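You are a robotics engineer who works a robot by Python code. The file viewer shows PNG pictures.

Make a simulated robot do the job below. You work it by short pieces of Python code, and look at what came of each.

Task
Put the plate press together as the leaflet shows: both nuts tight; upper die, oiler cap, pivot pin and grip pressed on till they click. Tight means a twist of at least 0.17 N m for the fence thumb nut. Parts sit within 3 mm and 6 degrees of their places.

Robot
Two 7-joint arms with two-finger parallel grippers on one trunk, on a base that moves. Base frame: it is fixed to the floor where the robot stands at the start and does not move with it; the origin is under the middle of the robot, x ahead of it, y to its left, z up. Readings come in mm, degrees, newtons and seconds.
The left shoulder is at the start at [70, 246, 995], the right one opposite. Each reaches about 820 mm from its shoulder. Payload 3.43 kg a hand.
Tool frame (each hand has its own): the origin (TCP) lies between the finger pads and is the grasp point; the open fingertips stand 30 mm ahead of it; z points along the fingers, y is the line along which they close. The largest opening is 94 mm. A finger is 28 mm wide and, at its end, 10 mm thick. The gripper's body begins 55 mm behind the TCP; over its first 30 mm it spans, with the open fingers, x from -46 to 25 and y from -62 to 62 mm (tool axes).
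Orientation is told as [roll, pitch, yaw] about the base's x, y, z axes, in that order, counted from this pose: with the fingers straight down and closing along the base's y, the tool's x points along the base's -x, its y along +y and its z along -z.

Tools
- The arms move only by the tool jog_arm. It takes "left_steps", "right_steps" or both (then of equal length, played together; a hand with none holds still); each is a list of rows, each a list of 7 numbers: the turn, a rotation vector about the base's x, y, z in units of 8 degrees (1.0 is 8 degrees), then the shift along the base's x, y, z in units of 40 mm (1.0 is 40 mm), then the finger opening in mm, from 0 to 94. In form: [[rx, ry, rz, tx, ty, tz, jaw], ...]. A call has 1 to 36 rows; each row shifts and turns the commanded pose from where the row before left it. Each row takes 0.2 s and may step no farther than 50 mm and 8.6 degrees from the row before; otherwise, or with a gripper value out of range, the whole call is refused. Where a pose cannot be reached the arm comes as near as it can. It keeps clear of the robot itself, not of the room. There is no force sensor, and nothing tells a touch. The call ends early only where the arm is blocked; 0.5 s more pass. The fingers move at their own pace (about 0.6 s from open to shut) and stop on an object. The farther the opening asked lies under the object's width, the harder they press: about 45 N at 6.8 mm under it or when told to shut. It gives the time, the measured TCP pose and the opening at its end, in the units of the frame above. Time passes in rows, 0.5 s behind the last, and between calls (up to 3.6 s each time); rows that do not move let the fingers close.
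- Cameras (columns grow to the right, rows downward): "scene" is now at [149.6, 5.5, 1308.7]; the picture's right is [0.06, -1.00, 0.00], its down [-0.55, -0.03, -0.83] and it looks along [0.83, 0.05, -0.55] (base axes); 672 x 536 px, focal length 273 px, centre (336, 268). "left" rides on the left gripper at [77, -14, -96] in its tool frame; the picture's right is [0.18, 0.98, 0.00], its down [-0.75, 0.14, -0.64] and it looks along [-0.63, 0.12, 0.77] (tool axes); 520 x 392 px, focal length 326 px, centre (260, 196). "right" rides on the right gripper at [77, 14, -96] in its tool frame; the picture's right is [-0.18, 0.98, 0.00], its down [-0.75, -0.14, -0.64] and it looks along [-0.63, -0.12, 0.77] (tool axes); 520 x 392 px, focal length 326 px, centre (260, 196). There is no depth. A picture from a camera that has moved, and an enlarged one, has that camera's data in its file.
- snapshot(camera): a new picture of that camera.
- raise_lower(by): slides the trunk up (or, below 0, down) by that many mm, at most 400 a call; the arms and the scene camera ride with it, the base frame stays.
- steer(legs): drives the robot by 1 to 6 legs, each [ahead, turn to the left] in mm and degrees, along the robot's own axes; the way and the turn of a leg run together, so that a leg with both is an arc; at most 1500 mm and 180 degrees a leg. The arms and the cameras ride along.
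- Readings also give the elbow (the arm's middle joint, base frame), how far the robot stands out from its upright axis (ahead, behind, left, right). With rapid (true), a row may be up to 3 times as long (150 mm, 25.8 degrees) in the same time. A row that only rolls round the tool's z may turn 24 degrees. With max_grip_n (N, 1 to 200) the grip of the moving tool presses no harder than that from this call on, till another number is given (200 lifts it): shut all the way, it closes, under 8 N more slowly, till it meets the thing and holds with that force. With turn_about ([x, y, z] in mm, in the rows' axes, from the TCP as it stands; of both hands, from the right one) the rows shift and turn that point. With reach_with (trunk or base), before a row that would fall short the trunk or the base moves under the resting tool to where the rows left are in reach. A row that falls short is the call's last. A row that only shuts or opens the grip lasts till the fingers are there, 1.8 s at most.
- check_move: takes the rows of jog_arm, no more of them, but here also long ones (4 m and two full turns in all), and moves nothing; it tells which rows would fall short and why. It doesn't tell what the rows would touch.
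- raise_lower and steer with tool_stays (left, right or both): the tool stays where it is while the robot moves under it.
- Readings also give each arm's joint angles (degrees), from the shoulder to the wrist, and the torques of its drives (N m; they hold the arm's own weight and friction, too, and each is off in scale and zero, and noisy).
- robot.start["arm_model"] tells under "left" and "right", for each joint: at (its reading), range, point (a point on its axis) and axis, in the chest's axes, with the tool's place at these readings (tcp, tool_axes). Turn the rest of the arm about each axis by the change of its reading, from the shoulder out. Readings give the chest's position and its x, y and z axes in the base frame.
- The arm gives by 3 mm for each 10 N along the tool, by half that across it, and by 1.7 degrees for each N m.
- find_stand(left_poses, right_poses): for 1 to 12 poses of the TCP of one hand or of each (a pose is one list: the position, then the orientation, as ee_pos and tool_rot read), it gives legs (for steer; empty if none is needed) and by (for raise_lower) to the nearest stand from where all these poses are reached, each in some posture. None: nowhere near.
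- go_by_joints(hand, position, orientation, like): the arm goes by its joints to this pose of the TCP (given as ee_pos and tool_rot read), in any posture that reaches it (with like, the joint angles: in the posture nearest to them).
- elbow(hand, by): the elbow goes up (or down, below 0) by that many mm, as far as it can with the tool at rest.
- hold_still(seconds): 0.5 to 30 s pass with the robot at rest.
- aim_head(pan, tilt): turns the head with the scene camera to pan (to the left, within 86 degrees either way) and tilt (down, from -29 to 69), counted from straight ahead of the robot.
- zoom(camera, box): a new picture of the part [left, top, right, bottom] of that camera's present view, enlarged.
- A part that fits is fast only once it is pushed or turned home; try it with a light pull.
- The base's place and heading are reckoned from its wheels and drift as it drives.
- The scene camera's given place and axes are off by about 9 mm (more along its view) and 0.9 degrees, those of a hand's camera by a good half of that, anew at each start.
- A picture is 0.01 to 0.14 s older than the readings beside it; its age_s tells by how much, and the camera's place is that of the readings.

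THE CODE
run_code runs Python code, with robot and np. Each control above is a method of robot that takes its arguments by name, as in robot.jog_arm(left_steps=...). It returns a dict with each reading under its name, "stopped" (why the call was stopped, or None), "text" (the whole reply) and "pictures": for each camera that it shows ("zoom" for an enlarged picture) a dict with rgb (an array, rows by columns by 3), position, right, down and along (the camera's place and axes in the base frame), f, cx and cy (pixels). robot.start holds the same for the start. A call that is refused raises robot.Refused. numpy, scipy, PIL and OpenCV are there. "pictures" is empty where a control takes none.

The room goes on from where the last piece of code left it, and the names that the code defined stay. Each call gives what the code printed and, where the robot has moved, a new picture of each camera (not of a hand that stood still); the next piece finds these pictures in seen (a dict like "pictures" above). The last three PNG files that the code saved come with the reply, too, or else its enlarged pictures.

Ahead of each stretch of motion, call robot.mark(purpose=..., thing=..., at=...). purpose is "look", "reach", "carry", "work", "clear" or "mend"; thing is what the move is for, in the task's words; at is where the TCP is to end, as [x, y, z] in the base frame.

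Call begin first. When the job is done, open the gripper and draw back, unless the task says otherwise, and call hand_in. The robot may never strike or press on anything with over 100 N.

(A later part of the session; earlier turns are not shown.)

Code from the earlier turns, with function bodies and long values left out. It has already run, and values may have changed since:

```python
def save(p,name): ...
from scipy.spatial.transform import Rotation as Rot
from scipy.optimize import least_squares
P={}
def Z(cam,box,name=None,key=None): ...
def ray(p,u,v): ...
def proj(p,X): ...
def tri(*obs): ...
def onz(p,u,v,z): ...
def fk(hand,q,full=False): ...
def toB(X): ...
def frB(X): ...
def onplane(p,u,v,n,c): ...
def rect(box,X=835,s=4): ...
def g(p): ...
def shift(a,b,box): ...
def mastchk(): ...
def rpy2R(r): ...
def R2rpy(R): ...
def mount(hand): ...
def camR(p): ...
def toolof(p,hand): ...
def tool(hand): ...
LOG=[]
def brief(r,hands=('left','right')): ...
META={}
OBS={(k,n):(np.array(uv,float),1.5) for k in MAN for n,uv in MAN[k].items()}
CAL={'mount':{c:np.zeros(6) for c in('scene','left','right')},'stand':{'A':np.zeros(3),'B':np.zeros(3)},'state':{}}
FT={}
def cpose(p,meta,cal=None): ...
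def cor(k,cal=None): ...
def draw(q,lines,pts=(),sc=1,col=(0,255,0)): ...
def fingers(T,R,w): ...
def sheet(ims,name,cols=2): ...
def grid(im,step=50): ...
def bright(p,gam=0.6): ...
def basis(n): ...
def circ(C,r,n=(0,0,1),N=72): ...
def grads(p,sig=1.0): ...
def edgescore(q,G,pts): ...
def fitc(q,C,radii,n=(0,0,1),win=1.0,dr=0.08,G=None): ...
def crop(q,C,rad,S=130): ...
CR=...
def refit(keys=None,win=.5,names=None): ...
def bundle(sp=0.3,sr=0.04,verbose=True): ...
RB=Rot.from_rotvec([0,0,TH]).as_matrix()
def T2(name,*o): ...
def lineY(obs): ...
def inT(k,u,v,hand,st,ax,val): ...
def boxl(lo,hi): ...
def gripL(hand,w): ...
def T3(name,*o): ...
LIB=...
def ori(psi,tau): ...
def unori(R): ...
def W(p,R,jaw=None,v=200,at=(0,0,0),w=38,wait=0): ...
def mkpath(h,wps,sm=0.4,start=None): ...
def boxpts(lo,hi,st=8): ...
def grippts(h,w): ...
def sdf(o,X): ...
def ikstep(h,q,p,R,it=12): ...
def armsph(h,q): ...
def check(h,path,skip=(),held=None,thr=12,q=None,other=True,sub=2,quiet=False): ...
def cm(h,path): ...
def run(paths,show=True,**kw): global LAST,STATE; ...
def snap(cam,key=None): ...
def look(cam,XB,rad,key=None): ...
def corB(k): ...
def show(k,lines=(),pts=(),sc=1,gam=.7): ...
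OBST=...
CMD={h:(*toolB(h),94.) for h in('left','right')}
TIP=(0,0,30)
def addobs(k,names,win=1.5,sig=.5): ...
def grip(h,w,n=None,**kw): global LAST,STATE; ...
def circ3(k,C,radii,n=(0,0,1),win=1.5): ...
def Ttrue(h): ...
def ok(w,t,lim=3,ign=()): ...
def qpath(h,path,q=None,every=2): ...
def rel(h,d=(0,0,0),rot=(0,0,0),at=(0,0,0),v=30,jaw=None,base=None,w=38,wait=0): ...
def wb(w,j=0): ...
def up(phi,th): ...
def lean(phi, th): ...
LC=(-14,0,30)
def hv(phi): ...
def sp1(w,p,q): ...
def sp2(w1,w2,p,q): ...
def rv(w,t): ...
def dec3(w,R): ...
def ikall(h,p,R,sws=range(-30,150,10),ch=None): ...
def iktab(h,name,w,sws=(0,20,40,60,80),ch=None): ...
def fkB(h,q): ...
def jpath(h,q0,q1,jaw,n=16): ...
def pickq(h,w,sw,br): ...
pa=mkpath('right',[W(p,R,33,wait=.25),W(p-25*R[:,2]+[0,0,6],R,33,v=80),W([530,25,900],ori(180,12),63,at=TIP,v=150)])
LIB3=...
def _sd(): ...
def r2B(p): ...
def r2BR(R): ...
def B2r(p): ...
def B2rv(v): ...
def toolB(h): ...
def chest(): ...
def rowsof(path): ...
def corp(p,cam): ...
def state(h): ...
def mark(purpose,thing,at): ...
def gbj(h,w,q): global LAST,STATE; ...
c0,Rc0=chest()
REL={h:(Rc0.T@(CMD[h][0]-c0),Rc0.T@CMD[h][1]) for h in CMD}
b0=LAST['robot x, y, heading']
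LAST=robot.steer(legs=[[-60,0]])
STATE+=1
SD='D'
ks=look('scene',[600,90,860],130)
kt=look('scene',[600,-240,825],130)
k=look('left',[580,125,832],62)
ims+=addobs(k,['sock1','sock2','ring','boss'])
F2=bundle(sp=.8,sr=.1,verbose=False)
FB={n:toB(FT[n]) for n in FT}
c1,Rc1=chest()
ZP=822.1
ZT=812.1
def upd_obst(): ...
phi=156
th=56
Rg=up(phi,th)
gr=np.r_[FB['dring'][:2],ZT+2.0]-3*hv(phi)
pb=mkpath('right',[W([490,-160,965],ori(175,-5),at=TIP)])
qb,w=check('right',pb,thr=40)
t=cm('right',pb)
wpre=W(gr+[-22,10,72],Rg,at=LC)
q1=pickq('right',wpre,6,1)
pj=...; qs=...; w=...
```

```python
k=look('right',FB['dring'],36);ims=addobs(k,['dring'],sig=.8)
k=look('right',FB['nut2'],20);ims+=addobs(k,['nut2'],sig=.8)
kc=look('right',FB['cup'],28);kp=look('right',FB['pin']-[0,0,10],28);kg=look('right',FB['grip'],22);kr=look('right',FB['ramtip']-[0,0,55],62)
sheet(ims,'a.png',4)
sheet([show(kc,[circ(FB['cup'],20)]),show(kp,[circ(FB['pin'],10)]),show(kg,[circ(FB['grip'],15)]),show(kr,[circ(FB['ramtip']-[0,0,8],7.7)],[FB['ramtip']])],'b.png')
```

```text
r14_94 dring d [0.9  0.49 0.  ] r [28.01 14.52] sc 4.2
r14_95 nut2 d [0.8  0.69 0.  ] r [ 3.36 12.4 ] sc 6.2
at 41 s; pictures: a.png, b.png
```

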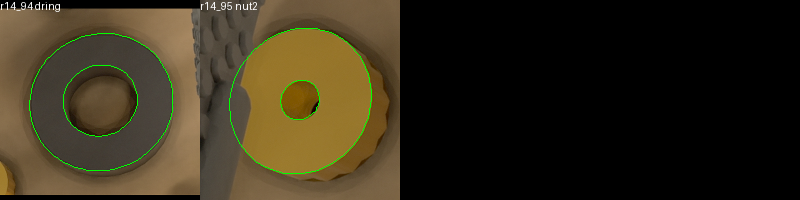

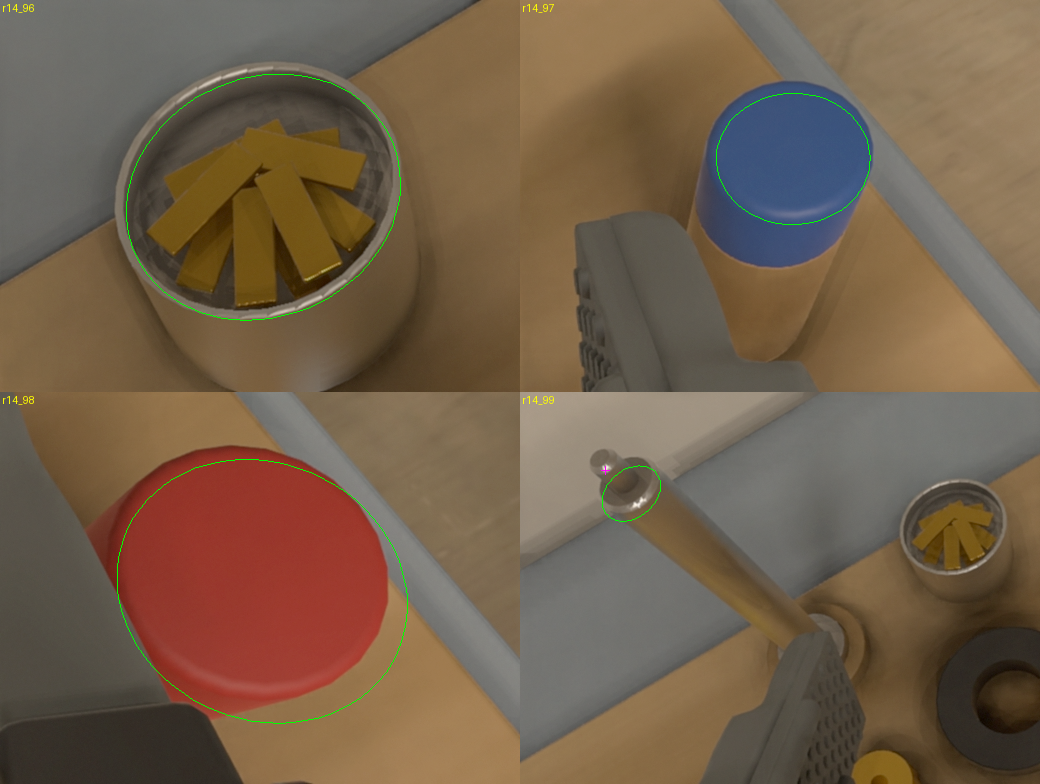

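```python
for k,n,uv in[(kc,'cup',(260,191)),(kp,'pin',(270,149)),(kg,'grip',(252,176)),(kr,'ramtip',(82,67))]: OBS[k,n]=(np.array(uv,float),3.)
def rebundle(names=()):
    global FB
    F2=bundle(sp=.8,sr=.1,verbose=False);FB={n:toB(FT[n]) for n in FT};upd_obst()
    print({c:CAL['mount'][c].round(2).tolist() for c in CAL['mount']},CAL['stand'][SD])
    for n in names: print(n,FB[n],F2[n])
def truepose(h):
    T,R=Ttrue(h);print(h,'true-cmd',(T-CMD[h][0]).round(2),np.degrees(Rot.from_matrix(R@CMD[h][1].T).as_rotvec()).round(2));return T,R
rebundle(['dring','nut2','cup','pin','grip','ramtip','boss']);truepose('right')
for ph in(140,148,156,164):
    Rg=up(ph,56);gr=np.r_[FB['dring'][:2],ZT+2.5]-3*hv(ph)
    pb=mkpath('right',[W(gr+[-4,2,25],Rg,at=LC,v=100),W(gr,Rg,61.5,at=LC,v=40)]);print(ph);check('right',pb,thr=9)
```

```text
{'scene': [-3.46, 3.94, 10.71, 0.4, 0.33, -0.65], 'left': [-2.79, -5.02, -9.68, 0.14, 0.23, -0.24], 'right': [3.95, -4.42, 1.7, -0.19, 0.22, 0.02]} [-0.64 -0.03 -0.02]
dring [ 629.37 -305.7   823.55] [0.63 0.66 0.77]
nut2 [ 625.05 -248.72  826.66] [0.58 0.61 0.72]
cup [ 696.06 -321.01  835.63] [1.19 0.76 1.3 ]
pin [ 625.55 -377.2   859.08] [1.27 0.89 1.53]
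grip [ 553.04 -359.96  881.08] [0.8  0.81 1.09]
ramtip [ 690.44 -248.59  930.42] [1.14 0.72 0.99]
boss [594.02  75.59 836.24] [0.52 0.45 0.75]
right true-cmd [-0.91  0.8  -0.24] [ 0.15 -0.06  0.23]
140
right 8 rows; ik err 0.2 q [122.  24.  -5. 115.   7.  65. 152.] elbow [ 431. -218. 1278.] | close: [((2.5, 8), ('tip', 'tray')), ((2.6, 7), ('tip', 'dring')), ((5.1, 8), ('fing', 'dring')), ((6.1, 8), ('conn', 'bd1')), ((6.2, 8), ('fing', 'bd2')), ((7.5, 8), ('fing', 'nut2'))]
148
right 8 rows; ik err 0.2 q [123.  27.  -8. 117.  -5.  64. 153.] elbow [ 423. -235. 1279.] | close: [((2.5, 8), ('tip', 'tray')), ((2.7, 7), ('tip', 'dring')), ((4.6, 8), ('fing', 'nut2')), ((5.1, 8), ('fing', 'dring')), ((6.1, 8), ('conn', 'bd1'))]
156
right 8 rows; ik err 0.2 q [125.  31. -11. 117. -17.  62. 154.] elbow [ 411. -253. 1279.] | close: [((1.3, 8), ('fing', 'nut2')), ((2.5, 8), ('tip', 'tray')), ((2.7, 8), ('tip', 'dring')), ((5.1, 8), ('fing', 'dring')), ((5.3, 7), ('tip', 'nut2')), ((6.1, 8), ('conn', 'bd1'))]
164
right 8 rows; ik err 0.3 q [127.  36. -14. 116. -29.  59. 155.] elbow [ 397. -274. 1278.] | close: [((-1.2, 8), ('fing', 'nut2')), ((2.5, 7), ('tip', 'nut2')), ((2.5, 8), ('tip', 'tray')), ((2.7, 7), ('tip', 'dring')), ((5.1, 8), ('fing', 'dring'))]
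at 41 s; pictures: none, as the robot has not moved
```

```python
ph=142;Rg=up(ph,56);gr=np.r_[FB['dring'][:2],ZT+2.3]-3*hv(ph)+[.5,-.4,0]
pb=mkpath('right',[W(gr+[-4,3,25],Rg,at=LC,v=100),W(gr,Rg,63,at=LC,v=40)]);q,w=check('right',pb,thr=9)
r=run({'right':pb});grip('right',0,n=30)
k=look('right',FB['dring'],36);C2,r2,sc=circ3(k,FB['dring'],[28,14.5],win=2);print(C2-FB['dring'],r2)
show(k,[circ(C2,r) for r in r2],sc=1.5).save('a.png')
```

```text
right 8 rows; ik err 0.2 q [122.  25.  -6. 115.   4.  64. 152.] elbow [ 430. -222. 1278.] | close: [((2.3, 8), ('tip', 'tray')), ((3.5, 8), ('tip', 'dring')), ((5.5, 8), ('fing', 'dring')), ((5.9, 8), ('conn', 'bd1')), ((6.8, 8), ('fing', 'nut2')), ((7.0, 8), ('fing', 'bd2'))]
t 43.0 chest z 1162.8
right cmd [ 618.8 -297.5  842.8] [322. -56.   0.] err cam [-0.4  2.3  0.1] ee [1.  0.3 2. ] [-0.1 -0.2  0.1] grip 63.1 q [123, 30, -4, 116, 2, 66, 147] elbow [ 422. -243. 1276.]
t 43.9 None
right cmd [ 618.8 -297.5  842.8] [322. -56.   0.] err cam [-1.7  1.3  0.2] ee [1.  0.2 1.5] [0.3 0.2 0.1] grip 55.0 q [123, 30, -4, 115, 3, 66, 147] elbow [ 417. -242. 1274.]
[-0.03  0.33  0.  ] [27.83 14.47]
at 44 s; pictures: scene, right, a.png
```

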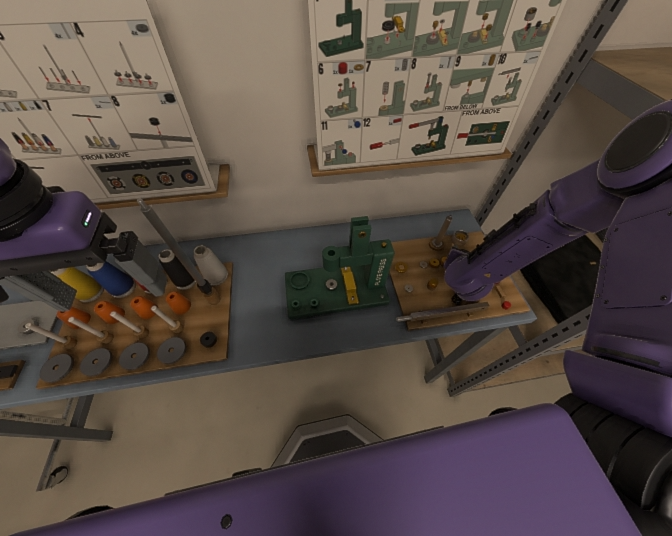

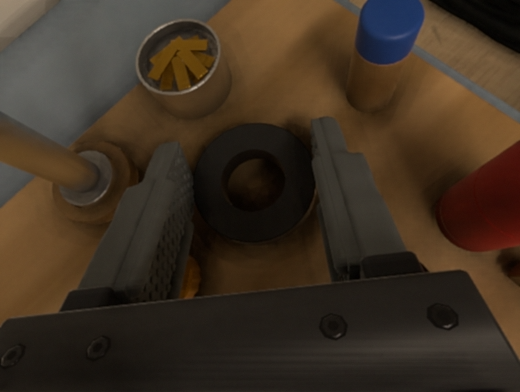

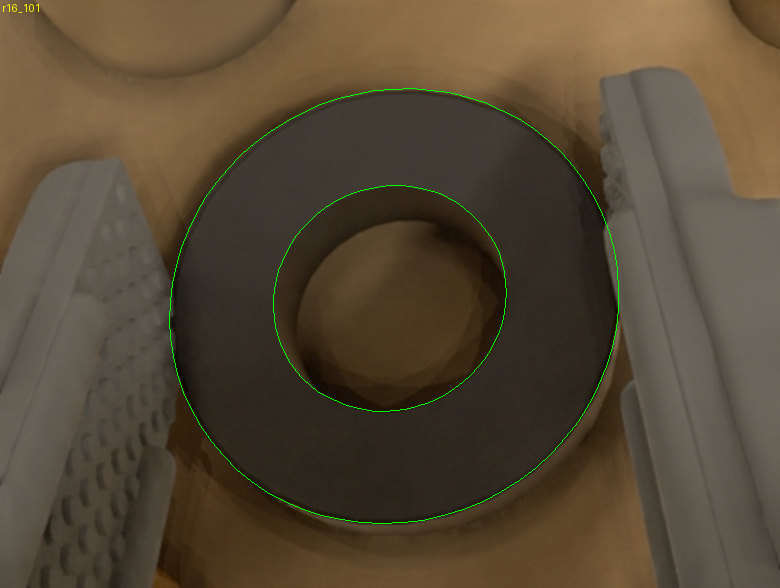

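```python
def intool(k,X):
    h=META[k][0];q=corB(k);m=CAL['mount'][h];tm,Rm=mount(h);Xc=(np.array(X)-q['position'])@np.stack([q['right'],q['down'],q['along']],1)
    return tm+Rm@(m[:3]+Rot.from_rotvec(np.radians(m[3:])).as_matrix()@Xc)
def fromtool(k,x):
    h=META[k][0];q=corB(k);m=CAL['mount'][h];tm,Rm=mount(h);Xc=Rot.from_rotvec(np.radians(m[3:])).as_matrix().T@(Rm.T@(np.array(x)-tm)-m[:3])
    return q['position']+np.stack([q['right'],q['down'],q['along']],1)@Xc
def cylpts(top,axis,r,h,N=20): return np.vstack([circ(np.array(top)-np.array(axis)*s,r,axis,N) for s in np.linspace(0,h,max(2,int(h/6)+1))])
hr=intool(k,C2);print(hr);ax=CMD['right'][1].T@[0,0,1.];heldR=cylpts(hr,ax,28,11.5,32)
OBST.pop('dring',None)
hov=np.r_[FB['boss'][:2],FB['boss'][2]+11.5+5];Rp=up(127,56);p0=CMD['right'][0]+CMD['right'][1]@hr
pc=mkpath('right',[W(p0+[-2,2,35],Rg,at=hr,v=70),W([590,-250,890],up(138,56),at=hr),W([525,-110,890],up(135,56),at=hr),W([520,10,880],up(130,56),at=hr),W([560,78,865],Rp,at=hr,v=150),W(hov,Rp,at=hr,v=70)])
q,w=check('right',pc,held=heldR);t=cm('right',pc)
pd=mkpath('right',[W(hov-[0,0,19],Rp,at=hr,v=30)],start=pc[-1]);check('right',pd,held=heldR,q=q,skip=('boss',))
```

```text
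[-7.43 -0.22 23.59]
right 19 rows; ik err 0.2 q [110. -16.  40.  92.  54. 104. 124.] elbow [ 450.    1. 1235.] | close: [((1.7, 1), ('held', 'tray')), ((4.2, 1), ('tip', 'tray')), ((6.3, 19), ('held', 'fenceBlk')), ((7.8, 1), ('conn', 'bd1')), ((8.0, 1), ('fing', 'nut2')), ((8.3, 11), ('tip', 'column')), ((9.0, 1), ('fing', 'bd2')), ((9.3, 18), ('held', 'boss')), ((10.6, 1), ('conn', 'spring')), ((11.4, 19), ('tip', 'fenceBlk'))]
every row is in reach
right 6 rows; ik err 0.0 q [107. -17.  38.  90.  53. 104. 125.] elbow [ 452.    5. 1220.] | close: [((0.1, 6), ('held', 'plate')), ((2.4, 6), ('tip', 'fenceBlk')), ((2.6, 6), ('tip', 'plate')), ((5.9, 2), ('held', 'fenceBlk')), ((5.9, 5), ('held', 'fenceP')), ((8.2, 6), ('tip', 'fenceP'))]
at 44 s; pictures: scene
```

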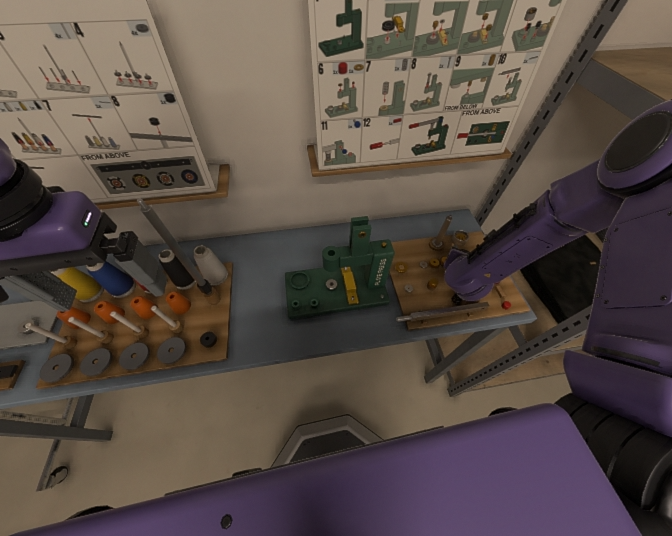

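```python
Rp=up(121,56)
pc=mkpath('right',[W(p0+[-2,2,35],Rg,at=hr,v=70),W([590,-250,890],up(138,56),at=hr),W([520,-110,890],up(135,56),at=hr),W([517,10,880],up(128,56),at=hr),W([560,78,865],Rp,at=hr,v=150),W(hov,Rp,at=hr,v=70)])
q,w=check('right',pc,held=heldR);pd=mkpath('right',[W(hov-[0,0,19],Rp,at=hr,v=30)],start=pc[-1]);check('right',pd,held=heldR,q=q,skip=('boss',));t=cm('right',pc+pd[1:])
if ok(w,t,ign=['tray']):
    mark('carry','die ring',pd[-1][0]);r=run({'right':pc})
    k=look('right',hov,36);show(k,[circ(fromtool(k,hr),r) for r in(27.9,14.5)]+[circ(FB['boss'],r) for r in CR['boss']],sc=1.6).save('a.png')
```

```text
right 19 rows; ik err 0.2 q [108. -17.  40.  88.  57. 108. 122.] elbow [ 450.    5. 1227.] | close: [((1.7, 1), ('held', 'tray')), ((4.2, 1), ('tip', 'tray')), ((6.3, 19), ('held', 'fenceBlk')), ((7.8, 1), ('conn', 'bd1')), ((8.0, 1), ('fing', 'nut2')), ((9.0, 1), ('fing', 'bd2')), ((9.3, 18), ('held', 'boss')), ((10.6, 1), ('conn', 'spring')), ((11.9, 18), ('tip', 'boss'))]
right 6 rows; ik err 0.0 q [105. -18.  38.  85.  56. 107. 123.] elbow [ 452.    9. 1212.] | close: [((0.1, 6), ('held', 'plate')), ((2.6, 6), ('tip', 'plate')), ((4.1, 6), ('tip', 'fenceBlk')), ((5.9, 2), ('held', 'fenceBlk')), ((5.9, 4), ('held', 'fenceP')), ((10.6, 6), ('tip', 'fenceP'))]
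every row is in reach
t 48.0 chest z 1163.6
right cmd [585.9  88.7 872.1] [301. -56.   0.] err cam [-1.5  1.6 -1.8] ee [ 0.2  1.5 -1.8] [-0.1 -0.1 -0.2] grip 55.0 q [105, -14, 42, 87, 50, 113, 120] elbow [ 459.   -4. 1215.]
at 48 s; pictures: scene, right, a.png
```

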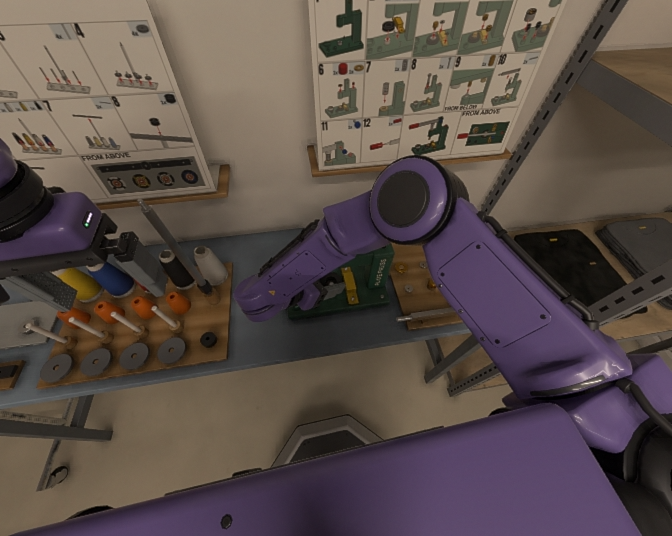

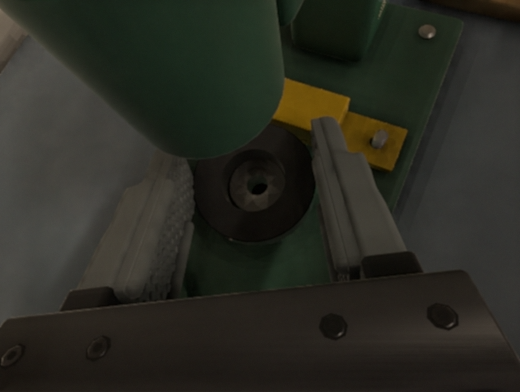

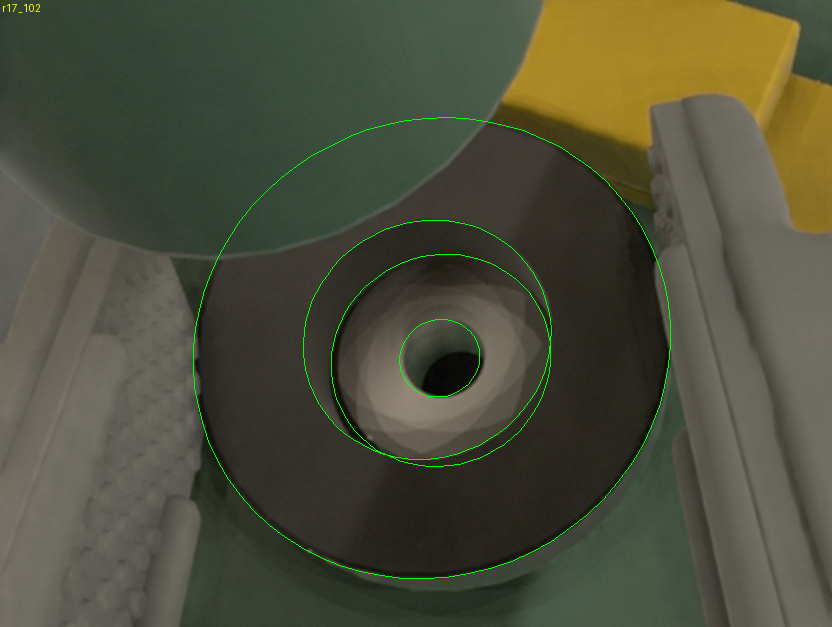

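```python
BIAS={'right':np.zeros(3),'left':np.zeros(3)}
def localize(h,sc=.8):
    ks=sorted(set(k for k,n in OBS if META[k][:2]==(h,STATE)));k0=snap(h);T0,R0_=toolB(h)
    def res(x):
        CAL['state'][h,STATE]=x;out=[x/[.9,.9,.9,.1,.1,.1]]
        for (k,n),(uv,s) in OBS.items():
            if k in ks: out.append((proj(cor(k),FT[n])-uv)/np.hypot(s,.08*P[k]['f']/np.linalg.norm(FT[n]-P[k]['position'])))
        t,R=cpose(P[k0],META[k0]);m=CAL['mount'][h];Rn=R@Rot.from_rotvec(np.radians(m[3:])).as_matrix().T;tm,Rm=mount(h);RT=Rn@Rm.T;T=toB(t-Rn@m[:3]-RT@tm);RT=RB.T@RT
        if sc: out+=[(T-CMD[h][0]-BIAS[h])/sc,np.degrees(Rot.from_matrix(RT@CMD[h][1].T).as_rotvec())/.15]
        res.T=(T,RT);return np.concatenate(out)
    s=least_squares(res,np.zeros(6),diff_step=None,method='lm');e=res(s.x);T,R=res.T;print(h,'loc chi2 %.1f'%(e@e),'true-cmd',(T-CMD[h][0]).round(2),np.degrees(Rot.from_matrix(R@CMD[h][1].T).as_rotvec()).round(2));return T,R
def obsc(h,n,radii=None,rad=None,win=2.,sig=1.,nn=(0,0,1)):
    radii=radii or CR[n];k=look(h,FB[n],rad or max(radii)*1.5);C2,r2,sc=circ3(k,FB[n],radii,nn,win=win);OBS[k,n]=(proj(corB(k),C2),sig);print(n,'d',(C2-FB[n]).round(2),'r',r2,'sc %.1f'%sc)
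    return draw(crop(corB(k),C2,max(radii)*1.5,260),[circ(C2,r,nn) for r in r2])
def heldc(h,x,radii,axis=None,win=.7):
    k0=snap(h);k=look(h,fromtool(k0,x),max(radii)*1.3);C=fromtool(k,x);nn=(0,0,1) if axis is None else CMD[h][1]@axis;C2,r2,sc=circ3(k,C,radii,nn,win=win);x2=intool(k,C2);print('held',x2,'moved',(x2-x).round(2),'r',r2,'sc %.1f'%sc)
    return x2,draw(crop(corB(k),C2,max(radii)*1.3,260),[circ(C2,r,nn) for r in r2])
ims=[obsc('right','boss',[5.2]),obsc('right','screw',[4.2],sig=2.5)];hr2,im=heldc('right',hr,[14.47]);ims.append(im)
T,R=localize('right');print('ring',T+R@hr2,'boss',FB['boss']);sheet(ims,'a.png',3)
```

```text
boss d [-0.45 -0.26  0.  ] r [5.27] sc 8.1
screw d [-0.46  0.15  0.  ] r [4.42] sc 7.7
held [-7.38 -0.14 23.66] moved [0.04 0.08 0.07] r [14.55] sc 4.1
right loc chi2 13.8 true-cmd [-1.21  1.91 -1.24] [-0.08 -0.1  -0.13]
ring [592.78  77.35 851.53] boss [594.02  75.59 836.24]
at 48 s; pictures: a.png
```

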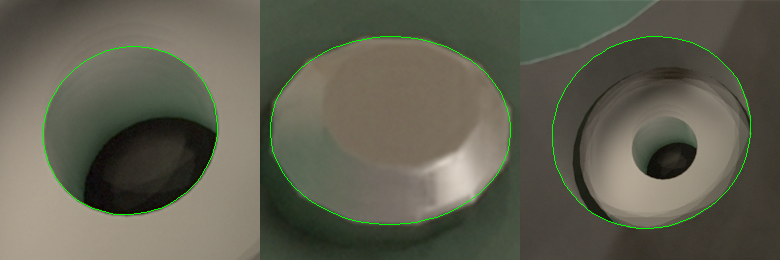

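```python
d=FB['boss']-(T+R@hr2);BIAS['right']=T-CMD['right'][0]
r=run({'right':mkpath('right',[rel('right',[d[0],d[1],-2.6],v=12)],sm=.2)})
ims=[obsc('right','boss',[5.2]),obsc('right','screw',[4.4],sig=2.5)];hr2,im=heldc('right',hr2,[14.5]);ims.append(im)
T,R=localize('right');print('ring',T+R@hr2,'boss',FB['boss']);sheet(ims,'a.png',3)
```

```text
t 48.8 chest z 1163.6
right cmd [587.1  86.9 869.5] [301. -56.   0.] err cam [-1.3  2.3 -0.5] ee [-0.1  0.8  0.8] [-0.1 -0.1 -0.1] grip 55.0 q [105, -14, 42, 87, 50, 112, 120] elbow [ 458.   -5. 1217.]
boss d [-0.44  1.07  0.  ] r [5.29] sc 9.5
screw d [-0.41  1.01  0.  ] r [4.43] sc 7.5
held [-7.38 -0.14 23.66] moved [-0.   -0.01 -0.  ] r [14.55] sc 3.7
right loc chi2 4.2 true-cmd [-0.85  1.24 -0.56] [-0.06 -0.09 -0.06]
ring [594.4   74.93 849.61] boss [594.02  75.59 836.24]
at 49 s; pictures: scene, a.png
```

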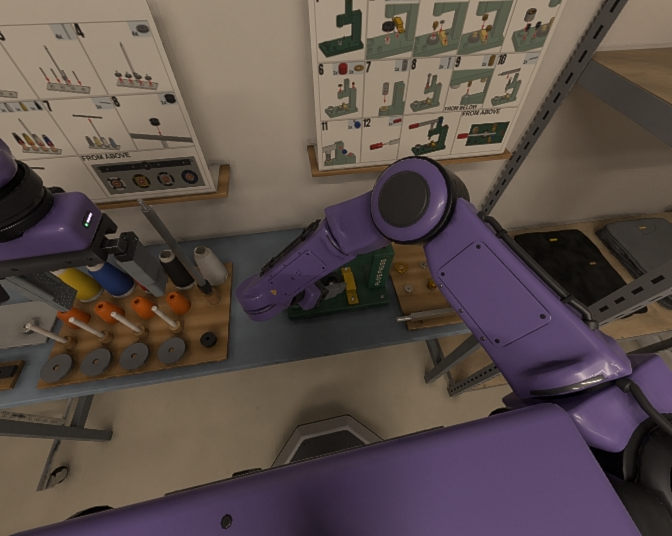

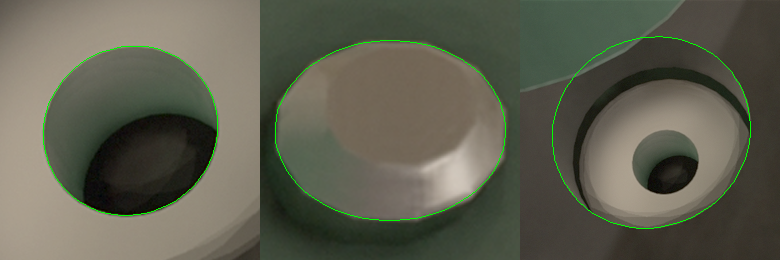

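```python
d=FB['boss']-(T+R@hr2);BIAS['right']=T-CMD['right'][0]
w1=rel('right',[d[0],d[1],-.8],v=5);r=run({'right':mkpath('right',[w1,rel('right',[0,0,-5],base=wb(w1),v=12)],sm=.2)})
ims=[obsc('right','boss',[5.2]),obsc('right','screw',[4.4],sig=2.5)];hr3,im=heldc('right',hr2,[14.5]);ims.append(im)
T,R=localize('right');print('ring',T+R@hr3,'boss',FB['boss']);sheet(ims,'a.png',3)
```

```text
t 50.2 chest z 1163.6
right cmd [586.8  87.6 863.7] [301. -56.   0.] err cam [-2.3  2.8 -0.8] ee [-1.5  1.3 -1. ] [-0.2 -0.1 -0.2] grip 55.0 q [104, -14, 42, 86, 49, 112, 120] elbow [ 460.   -6. 1210.]
boss d [-1.46  0.93  0.  ] r [5.3] sc 9.5
screw d [-1.79  0.4   0.  ] r [4.44] sc 7.3
held [-7.38 -0.14 23.66] moved [0.   0.01 0.  ] r [14.55] sc 4.0
right loc chi2 8.9 true-cmd [-0.79  1.78 -1.11] [-0.14 -0.09 -0.12]
ring [594.06  76.09 843.28] boss [594.02  75.59 836.24]
at 50 s; pictures: scene, right, a.png
```

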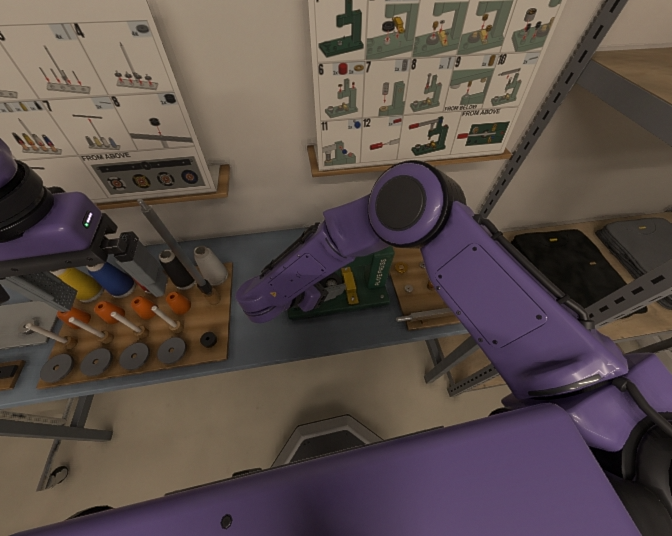

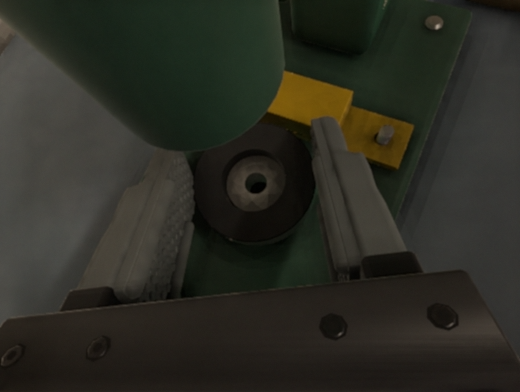

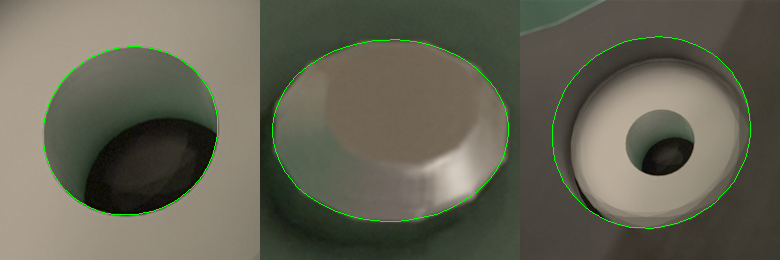

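```python
BIAS['right']=np.array([-.9,1.5,-.8])
r=run({'right':mkpath('right',[rel('right',[0,-.25,-9],v=20)],sm=.2)})
p,R,j=CMD['right'];mark('clear','die ring',p+[-20,30,40])
OBST['dringP']=('c',594,75.6,28,ZP,ZP+11.7)
gl=np.r_[FB['ldie'][:2],FB['ldie'][2]-10.5];Rl=up(172,56);LCc=np.array([-14,0,30.])-3*up(180,56).T@hv(180)*-1
pa=mkpath('right',[W(p,R,59.5,wait=.3),W(p+[-1,2,18],R,59.5,v=60),W(p+[-45,20,42],up(128,56),50,v=150),W([520,-10,885],up(150,56),40,at=LC),W([528,-130,885],up(168,56),32,at=LC),W(gl+[-8,0,32],Rl,30,at=LC,v=120)])
q,w=check('right',pa);t=cm('right',pa);print(FB['ldie'])
if ok(w,t,lim=2,ign=['dringP','plate','fenceBlk']):
    run({'right':pa[:4]},show=False);mark('reach','lower die',W(gl,Rl,at=LC)['p']);r=run({'right':pa[3:]})
    k=look('right',FB['ldie']-[0,0,6],24);show(k,[circ(FB['ldie'],10.5)],sc=1.3).save('a.png');ks=look('scene',[594,60,835],60);show(ks).save('b.png')
```

```text
t 51.3 chest z 1163.6
right cmd [586.8  87.3 854.7] [301. -56.   0.] err cam [-0.7  1.3  0.2] ee [-0.4  0.9  0. ] [-0.  -0.3 -0. ] grip 55.0 q [103, -14, 41, 86, 49, 112, 121] elbow [ 457.   -6. 1205.]
right 16 rows; ik err 32.1 q [132.  19. -11. 142. -31.  80. 150.] elbow [ 413. -199. 1324.] | close: [((-0.7, 1), ('tip', 'dringP')), ((3.1, 1), ('fing', 'dringP')), ((3.9, 2), ('tip', 'fenceBlk')), ((4.2, 1), ('tip', 'plate')), ((10.2, 2), ('tip', 'fenceP'))]
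right hand would fall short: row 11, 12, 13 (row 11: joint 4 at its end (1 is at the shoulder); short by 32.0 mm and 5.0 degrees; another posture of the arm reaches the last pose; with reach_with the robot looks for a place from which the rows are in reach)
[ 559.23 -184.84  836.12]
at 51 s; pictures: scene, right
```

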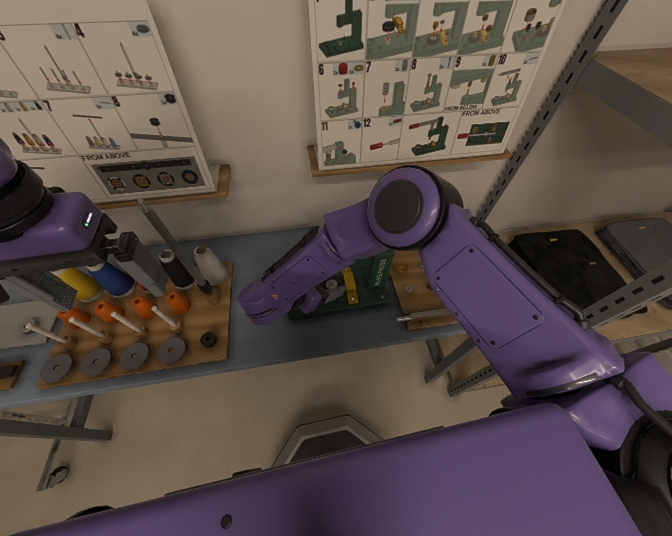

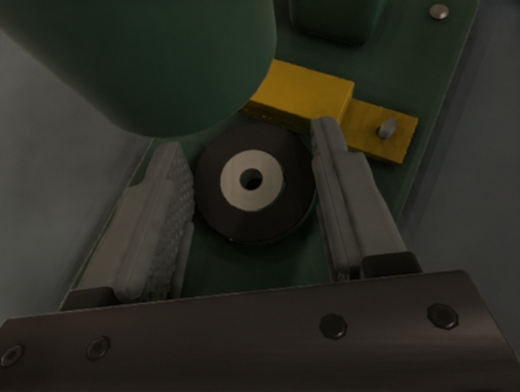

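```python
phl=140;Rl=up(phl,56);gl=np.r_[FB['ldie'][:2],FB['ldie'][2]-10.5]-2*hv(phl)
pa=mkpath('right',[W(p,R,59.5,wait=.3),W(p+[-1,2,18],R,59.5,v=60),W(p+[-45,20,38],up(124,56),45,v=150),W([520,-10,880],up(130,56),36,at=LC),W([528,-120,872],up(134,56),32,at=LC),W(gl+[-6,5,28],Rl,30,at=LC,v=120)])
q,w=check('right',pa);t=cm('right',pa)
if ok(w,t,lim=2,ign=['dringP','plate','fenceBlk']):
    mark('reach','lower die',W(gl,Rl,at=LC)['p']);r=run({'right':pa})
    k=look('right',FB['ldie']-[0,0,6],24);show(k,[circ(FB['ldie'],10.5)],sc=1.3).save('a.png');ks=look('scene',[594,60,835],60);show(ks).save('b.png')
```

```text
right 16 rows; ik err 0.2 q [126.  20.  11. 136.  13.  90. 141.] elbow [ 431. -188. 1302.] | close: [((-0.7, 1), ('tip', 'dringP')), ((3.1, 1), ('fing', 'dringP')), ((4.1, 1), ('tip', 'fenceBlk')), ((4.2, 1), ('tip', 'plate')), ((8.5, 11), ('tip', 'column')), ((10.4, 1), ('tip', 'fenceP'))]
every row is in reach
t 55.2 chest z 1163.3
right cmd [ 541.7 -170.2  882. ] [320. -56.   0.] err cam [-2.7  0.3  0.1] ee [-2.4  0.3  1.1] [ 0.2 -0.1 -0.1] grip 29.9 q [126, 20, 11, 136, 13, 90, 142] elbow [ 432. -188. 1304.]
at 55 s; pictures: scene, right, a.png, b.png
```

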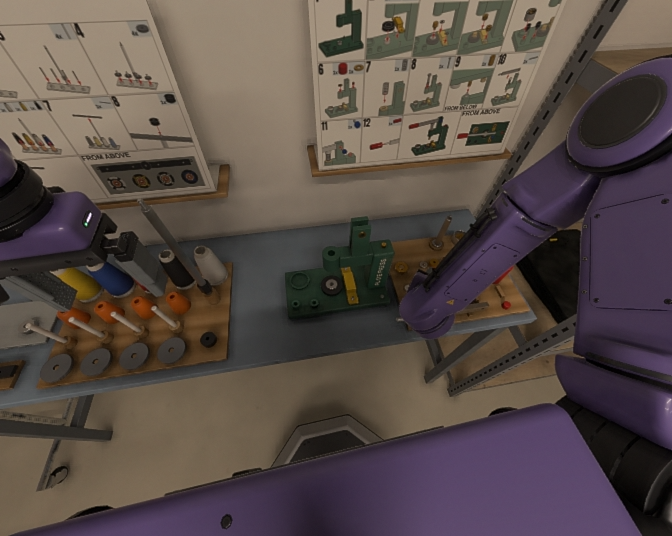

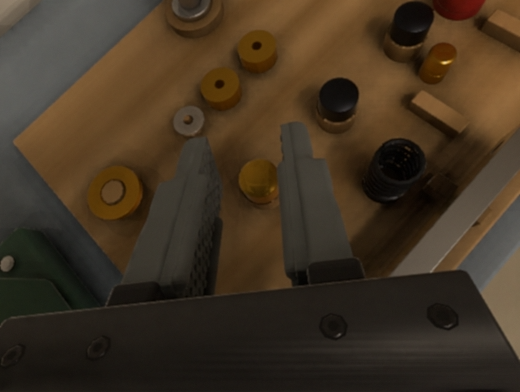

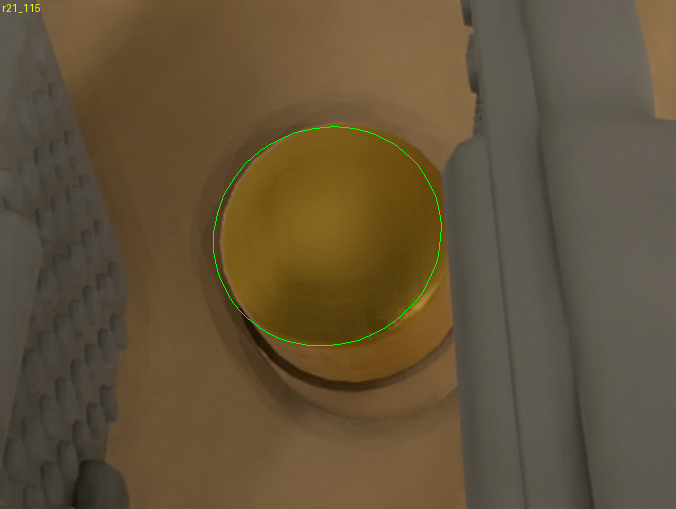

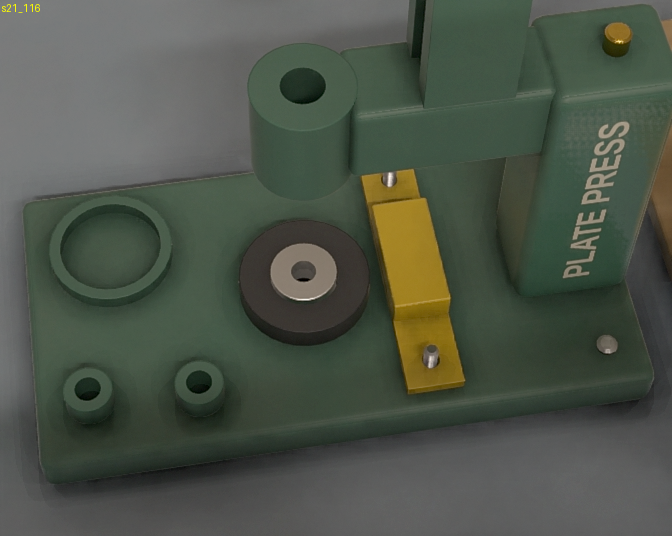

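```python
ims=[obsc('right',n,sig=.8) for n in('w2','nut1','nut2','bwash')];T,R=localize('right')
def cyl_lines(q,top,r,h,axis=(0,0,1)):
    top=np.array(top,float);axis=np.array(axis,float);bot=top-axis*h;d=top-q['position'];s=np.cross(d,axis);s/=np.linalg.norm(s)
    return [circ(top,r,axis),circ(bot,r,axis),[top+r*s,bot+r*s],[top-r*s,bot-r*s]]
ims=[];KK={}
for n,r_,h_,rad in[('ldie',10.5,12,20),('bd1',10.5,12,22),('bd2',10.5,12,22),('die',7.5,18,18)]:
    k=look('right',FB[n]-[0,0,8],rad);KK[n]=k;ims.append(show(k,cyl_lines(corB(k),FB[n],r_,h_)))
sheet(ims,'a.png');k=look('right',[511,-232,832],30);KK['spring']=k;show(k,cyl_lines(corB(k),[511,-232,850],12.5,38),sc=1.3).save('b.png')
ims=[]
for k,n,r_,h_ in[('s0a','ldie',10.5,12),('s0b','bd1',10.5,12),('s0b','bd2',10.5,12),('s0b','die',7.5,18)]:
    q=crop(corB(k),FB[n]-[0,0,10],22,330);ims.append(draw(q,cyl_lines(q,FB[n],r_,h_)))
sheet(ims,'c.png',4)
```

```text
w2 d [-1.29 -0.75  0.  ] r [10.47] sc 4.0
nut1 d [-0.98 -0.67  0.  ] r [ 3.34 12.28] sc 4.7
nut2 d [-1.  -0.6  0. ] r [ 3.34 12.27] sc 5.1
bwash d [-0.46 -0.63  0.  ] r [17.] sc 4.5
right loc chi2 20.5 true-cmd [-1.82  0.97  0.02] [ 0.11 -0.11 -0.01]
at 55 s; pictures: a.png, b.png, c.png
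```

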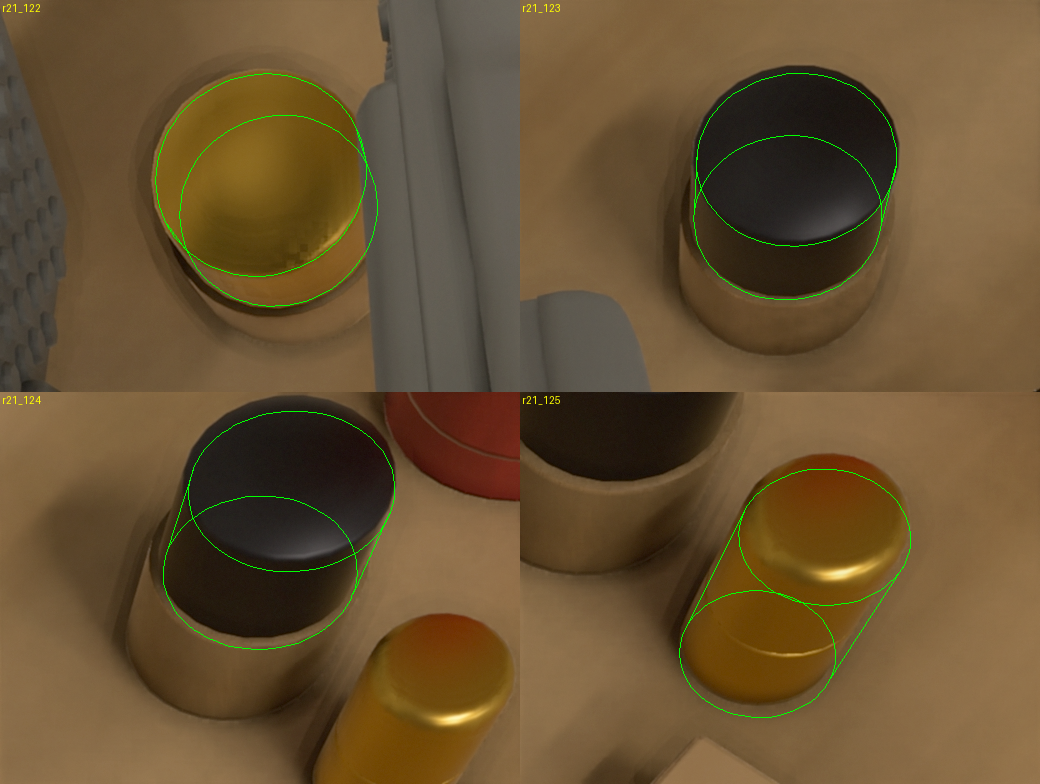

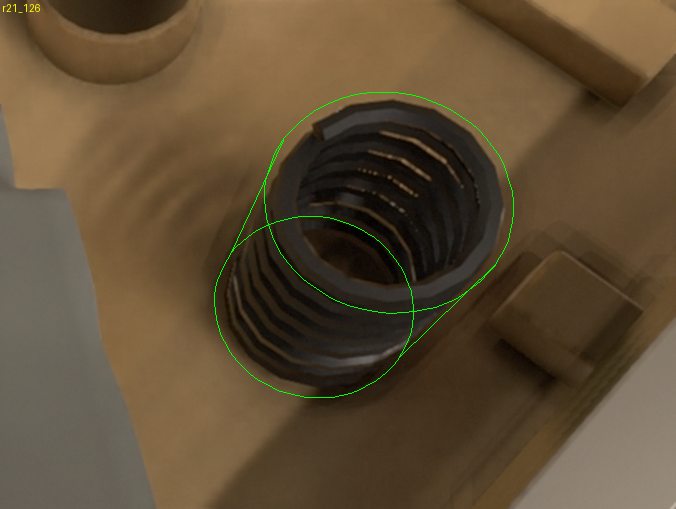

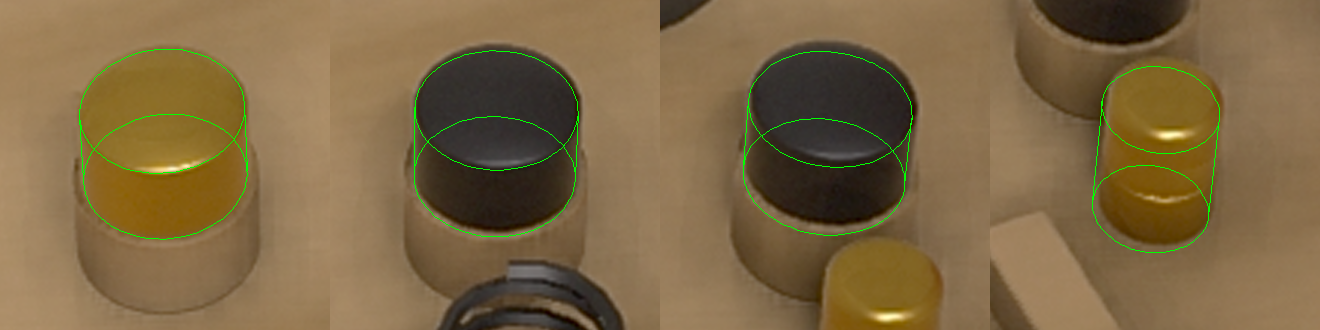

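```python
BIAS['right']=np.array([-1.6,1.1,-.1]);FB['ldie']=np.array([559.3,-184.7,836.6])
gl=np.r_[FB['ldie'][:2],826.5]-2*hv(phl)-BIAS['right']
pb=mkpath('right',[W(gl+[-1,1,12],Rl,at=LC,v=60),W(gl,Rl,at=LC,v=35)],sm=.3);q,w=check('right',pb)
r=run({'right':pb});grip('right',0,n=30)
ims=[obsc('right',n,sig=.8) for n in('nut1','nut2')];T,R=localize('right')
k=look('right',FB['ldie']-[0,0,6],18);show(k,cyl_lines(corB(k),FB['ldie'],10.6,12.5),sc=1.4).save('a.png');print(intool(k,FB['ldie']))
```

```text
right 5 rows; ik err 0.2 q [120.  19.  11. 131.  11.  90. 143.] elbow [ 444. -186. 1278.] | close: [((2.6, 3), ('tip', 'ldie')), ((6.4, 5), ('fing', 'ldie')), ((9.8, 5), ('conn', 'lever'))]
t 56.6 chest z 1163.3
right cmd [ 549.4 -176.1  855. ] [320. -56.   0.] err cam [-1.1  0.5  0.7] ee [ 0.4 -0.8  1.6] [ 0.2 -0.1 -0. ] grip 29.9 q [120, 20, 11, 131, 10, 90, 143] elbow [ 443. -186. 1278.]
t 57.5 None
right cmd [ 549.4 -176.1  855. ] [320. -56.   0.] err cam [-1.2  0.3  0.4] ee [ 0.2 -1.   1.2] [ 0.3 -0.1 -0. ] grip 20.3 q [120, 20, 11, 131, 10, 90, 143] elbow [ 442. -189. 1280.]
nut1 d [-0.37 -0.5   0.  ] r [ 3.36 12.31] sc 4.5
nut2 d [-0.35 -0.52  0.  ] r [ 3.35 12.3 ] sc 5.3
right loc chi2 4.6 true-cmd [-0.91  0.78  0.37] [ 0.19 -0.1   0.  ]
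[-7.52  0.27 22.35]
at 58 s; pictures: scene, right, a.png
```

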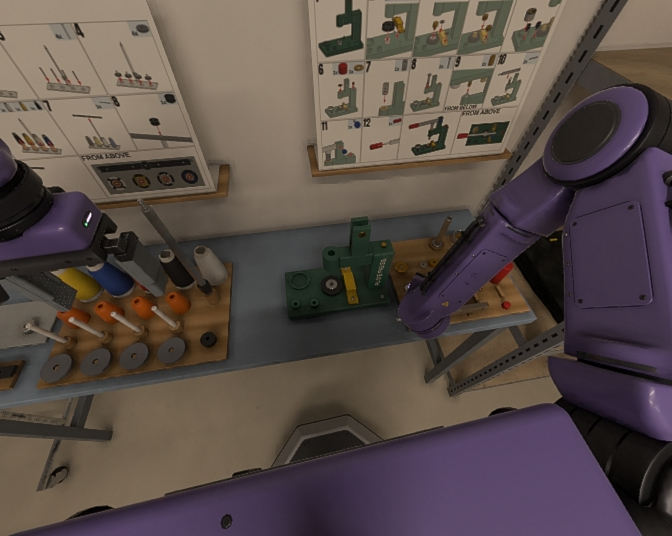

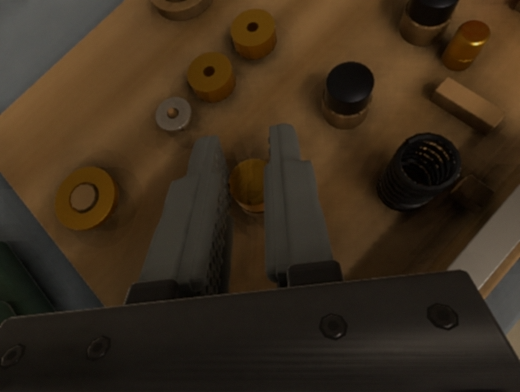

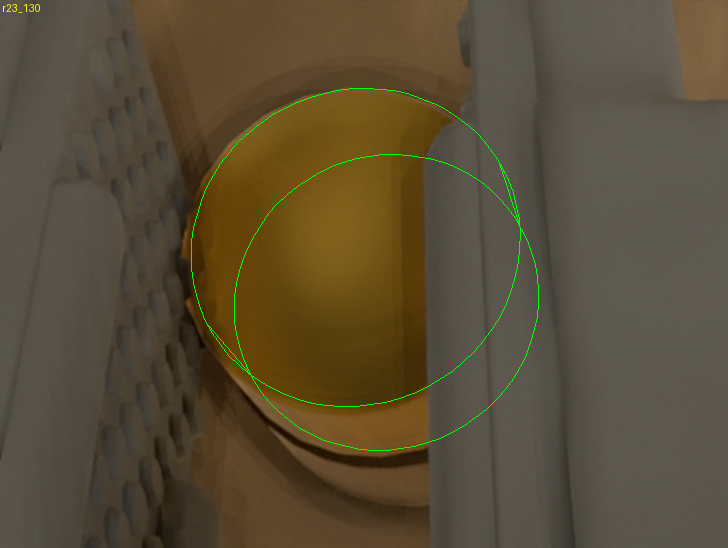

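```python
hd=np.array([-7.6,0.,22.3]);ax=CMD['right'][1].T@[0,0,1.];heldD=np.vstack([cylpts(hd,ax,10.6,12.5),cylpts(hd-12.5*ax,ax,5,12)])
OBST['ldie']=('c',559.3,-184.7,11.6,ZT,824);OBST['ldieH']=OBST.pop('ldie')
BIAS['right']=np.array([-.9,1.5,-.8])
p0=CMD['right'][0]+CMD['right'][1]@hd;Rp=up(135,56);hov=np.r_[FB['boss'][:2],863.5]-BIAS['right']
pc=mkpath('right',[W(p0+[0,0,20],Rl,at=hd,v=45),W(p0+[-12,20,42],up(137,56),at=hd,v=120),W([528,-100,885],up(134,56),at=hd),W([525,10,885],Rp,at=hd),W([570,70,875],Rp,at=hd,v=150),W(hov,Rp,at=hd,v=60)])
q,w=check('right',pc,held=heldD);t=cm('right',pc)
if ok(w,t,ign=['tray','ldieH',('held','boss')]):
    mark('carry','lower die',pc[-1][0]-[0,0,14]);r=run({'right':pc})
    ims=[obsc('right','boss',[14.05]),obsc('right','screw',[4.4],sig=2.5)];T,R=localize('right');print('die',T+R@hd,'boss',FB['boss'])
    k=look('right',FB['boss']+[0,0,12],24);show(k,cyl_lines(corB(k),T+R@hd,10.6,12.5)+[circ(FB['boss'],14.05)],sc=1.4).save('a.png');sheet(ims,'b.png')
```

```text
right 16 rows; ik err 0.2 q [110. -10.  43. 100.  43. 106. 121.] elbow [ 457.  -26. 1241.] | close: [((-5.3, 1), ('held', 'ldieH')), ((0.6, 1), ('held', 'tray')), ((3.1, 16), ('held', 'boss')), ((3.6, 1), ('tip', 'ldieH')), ((6.0, 16), ('held', 'dringP')), ((10.7, 1), ('conn', 'lever')), ((10.9, 13), ('fing', 'guide'))]
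every row is in reach
t 61.1 chest z 1162.6
right cmd [584.9  84.2 883.1] [315. -56.  -0.] err cam [-1.3  1.8 -0.4] ee [-1.3 -0.   0.4] [-0.  -0.2 -0.2] grip 20.3 q [110, -10, 43, 99, 43, 106, 121] elbow [ 458.  -25. 1241.]
boss d [-0.98  1.17  0.  ] r [13.91] sc 2.7
screw d [-0.53  0.98  0.  ] r [4.43] sc 7.4
right loc chi2 9.8 true-cmd [-0.43  0.78 -0.33] [-0.01 -0.14 -0.23]
die [594.5   74.82 863.99] boss [594.02  75.59 836.24]
at 61 s; pictures: scene, right, a.png, b.png
```

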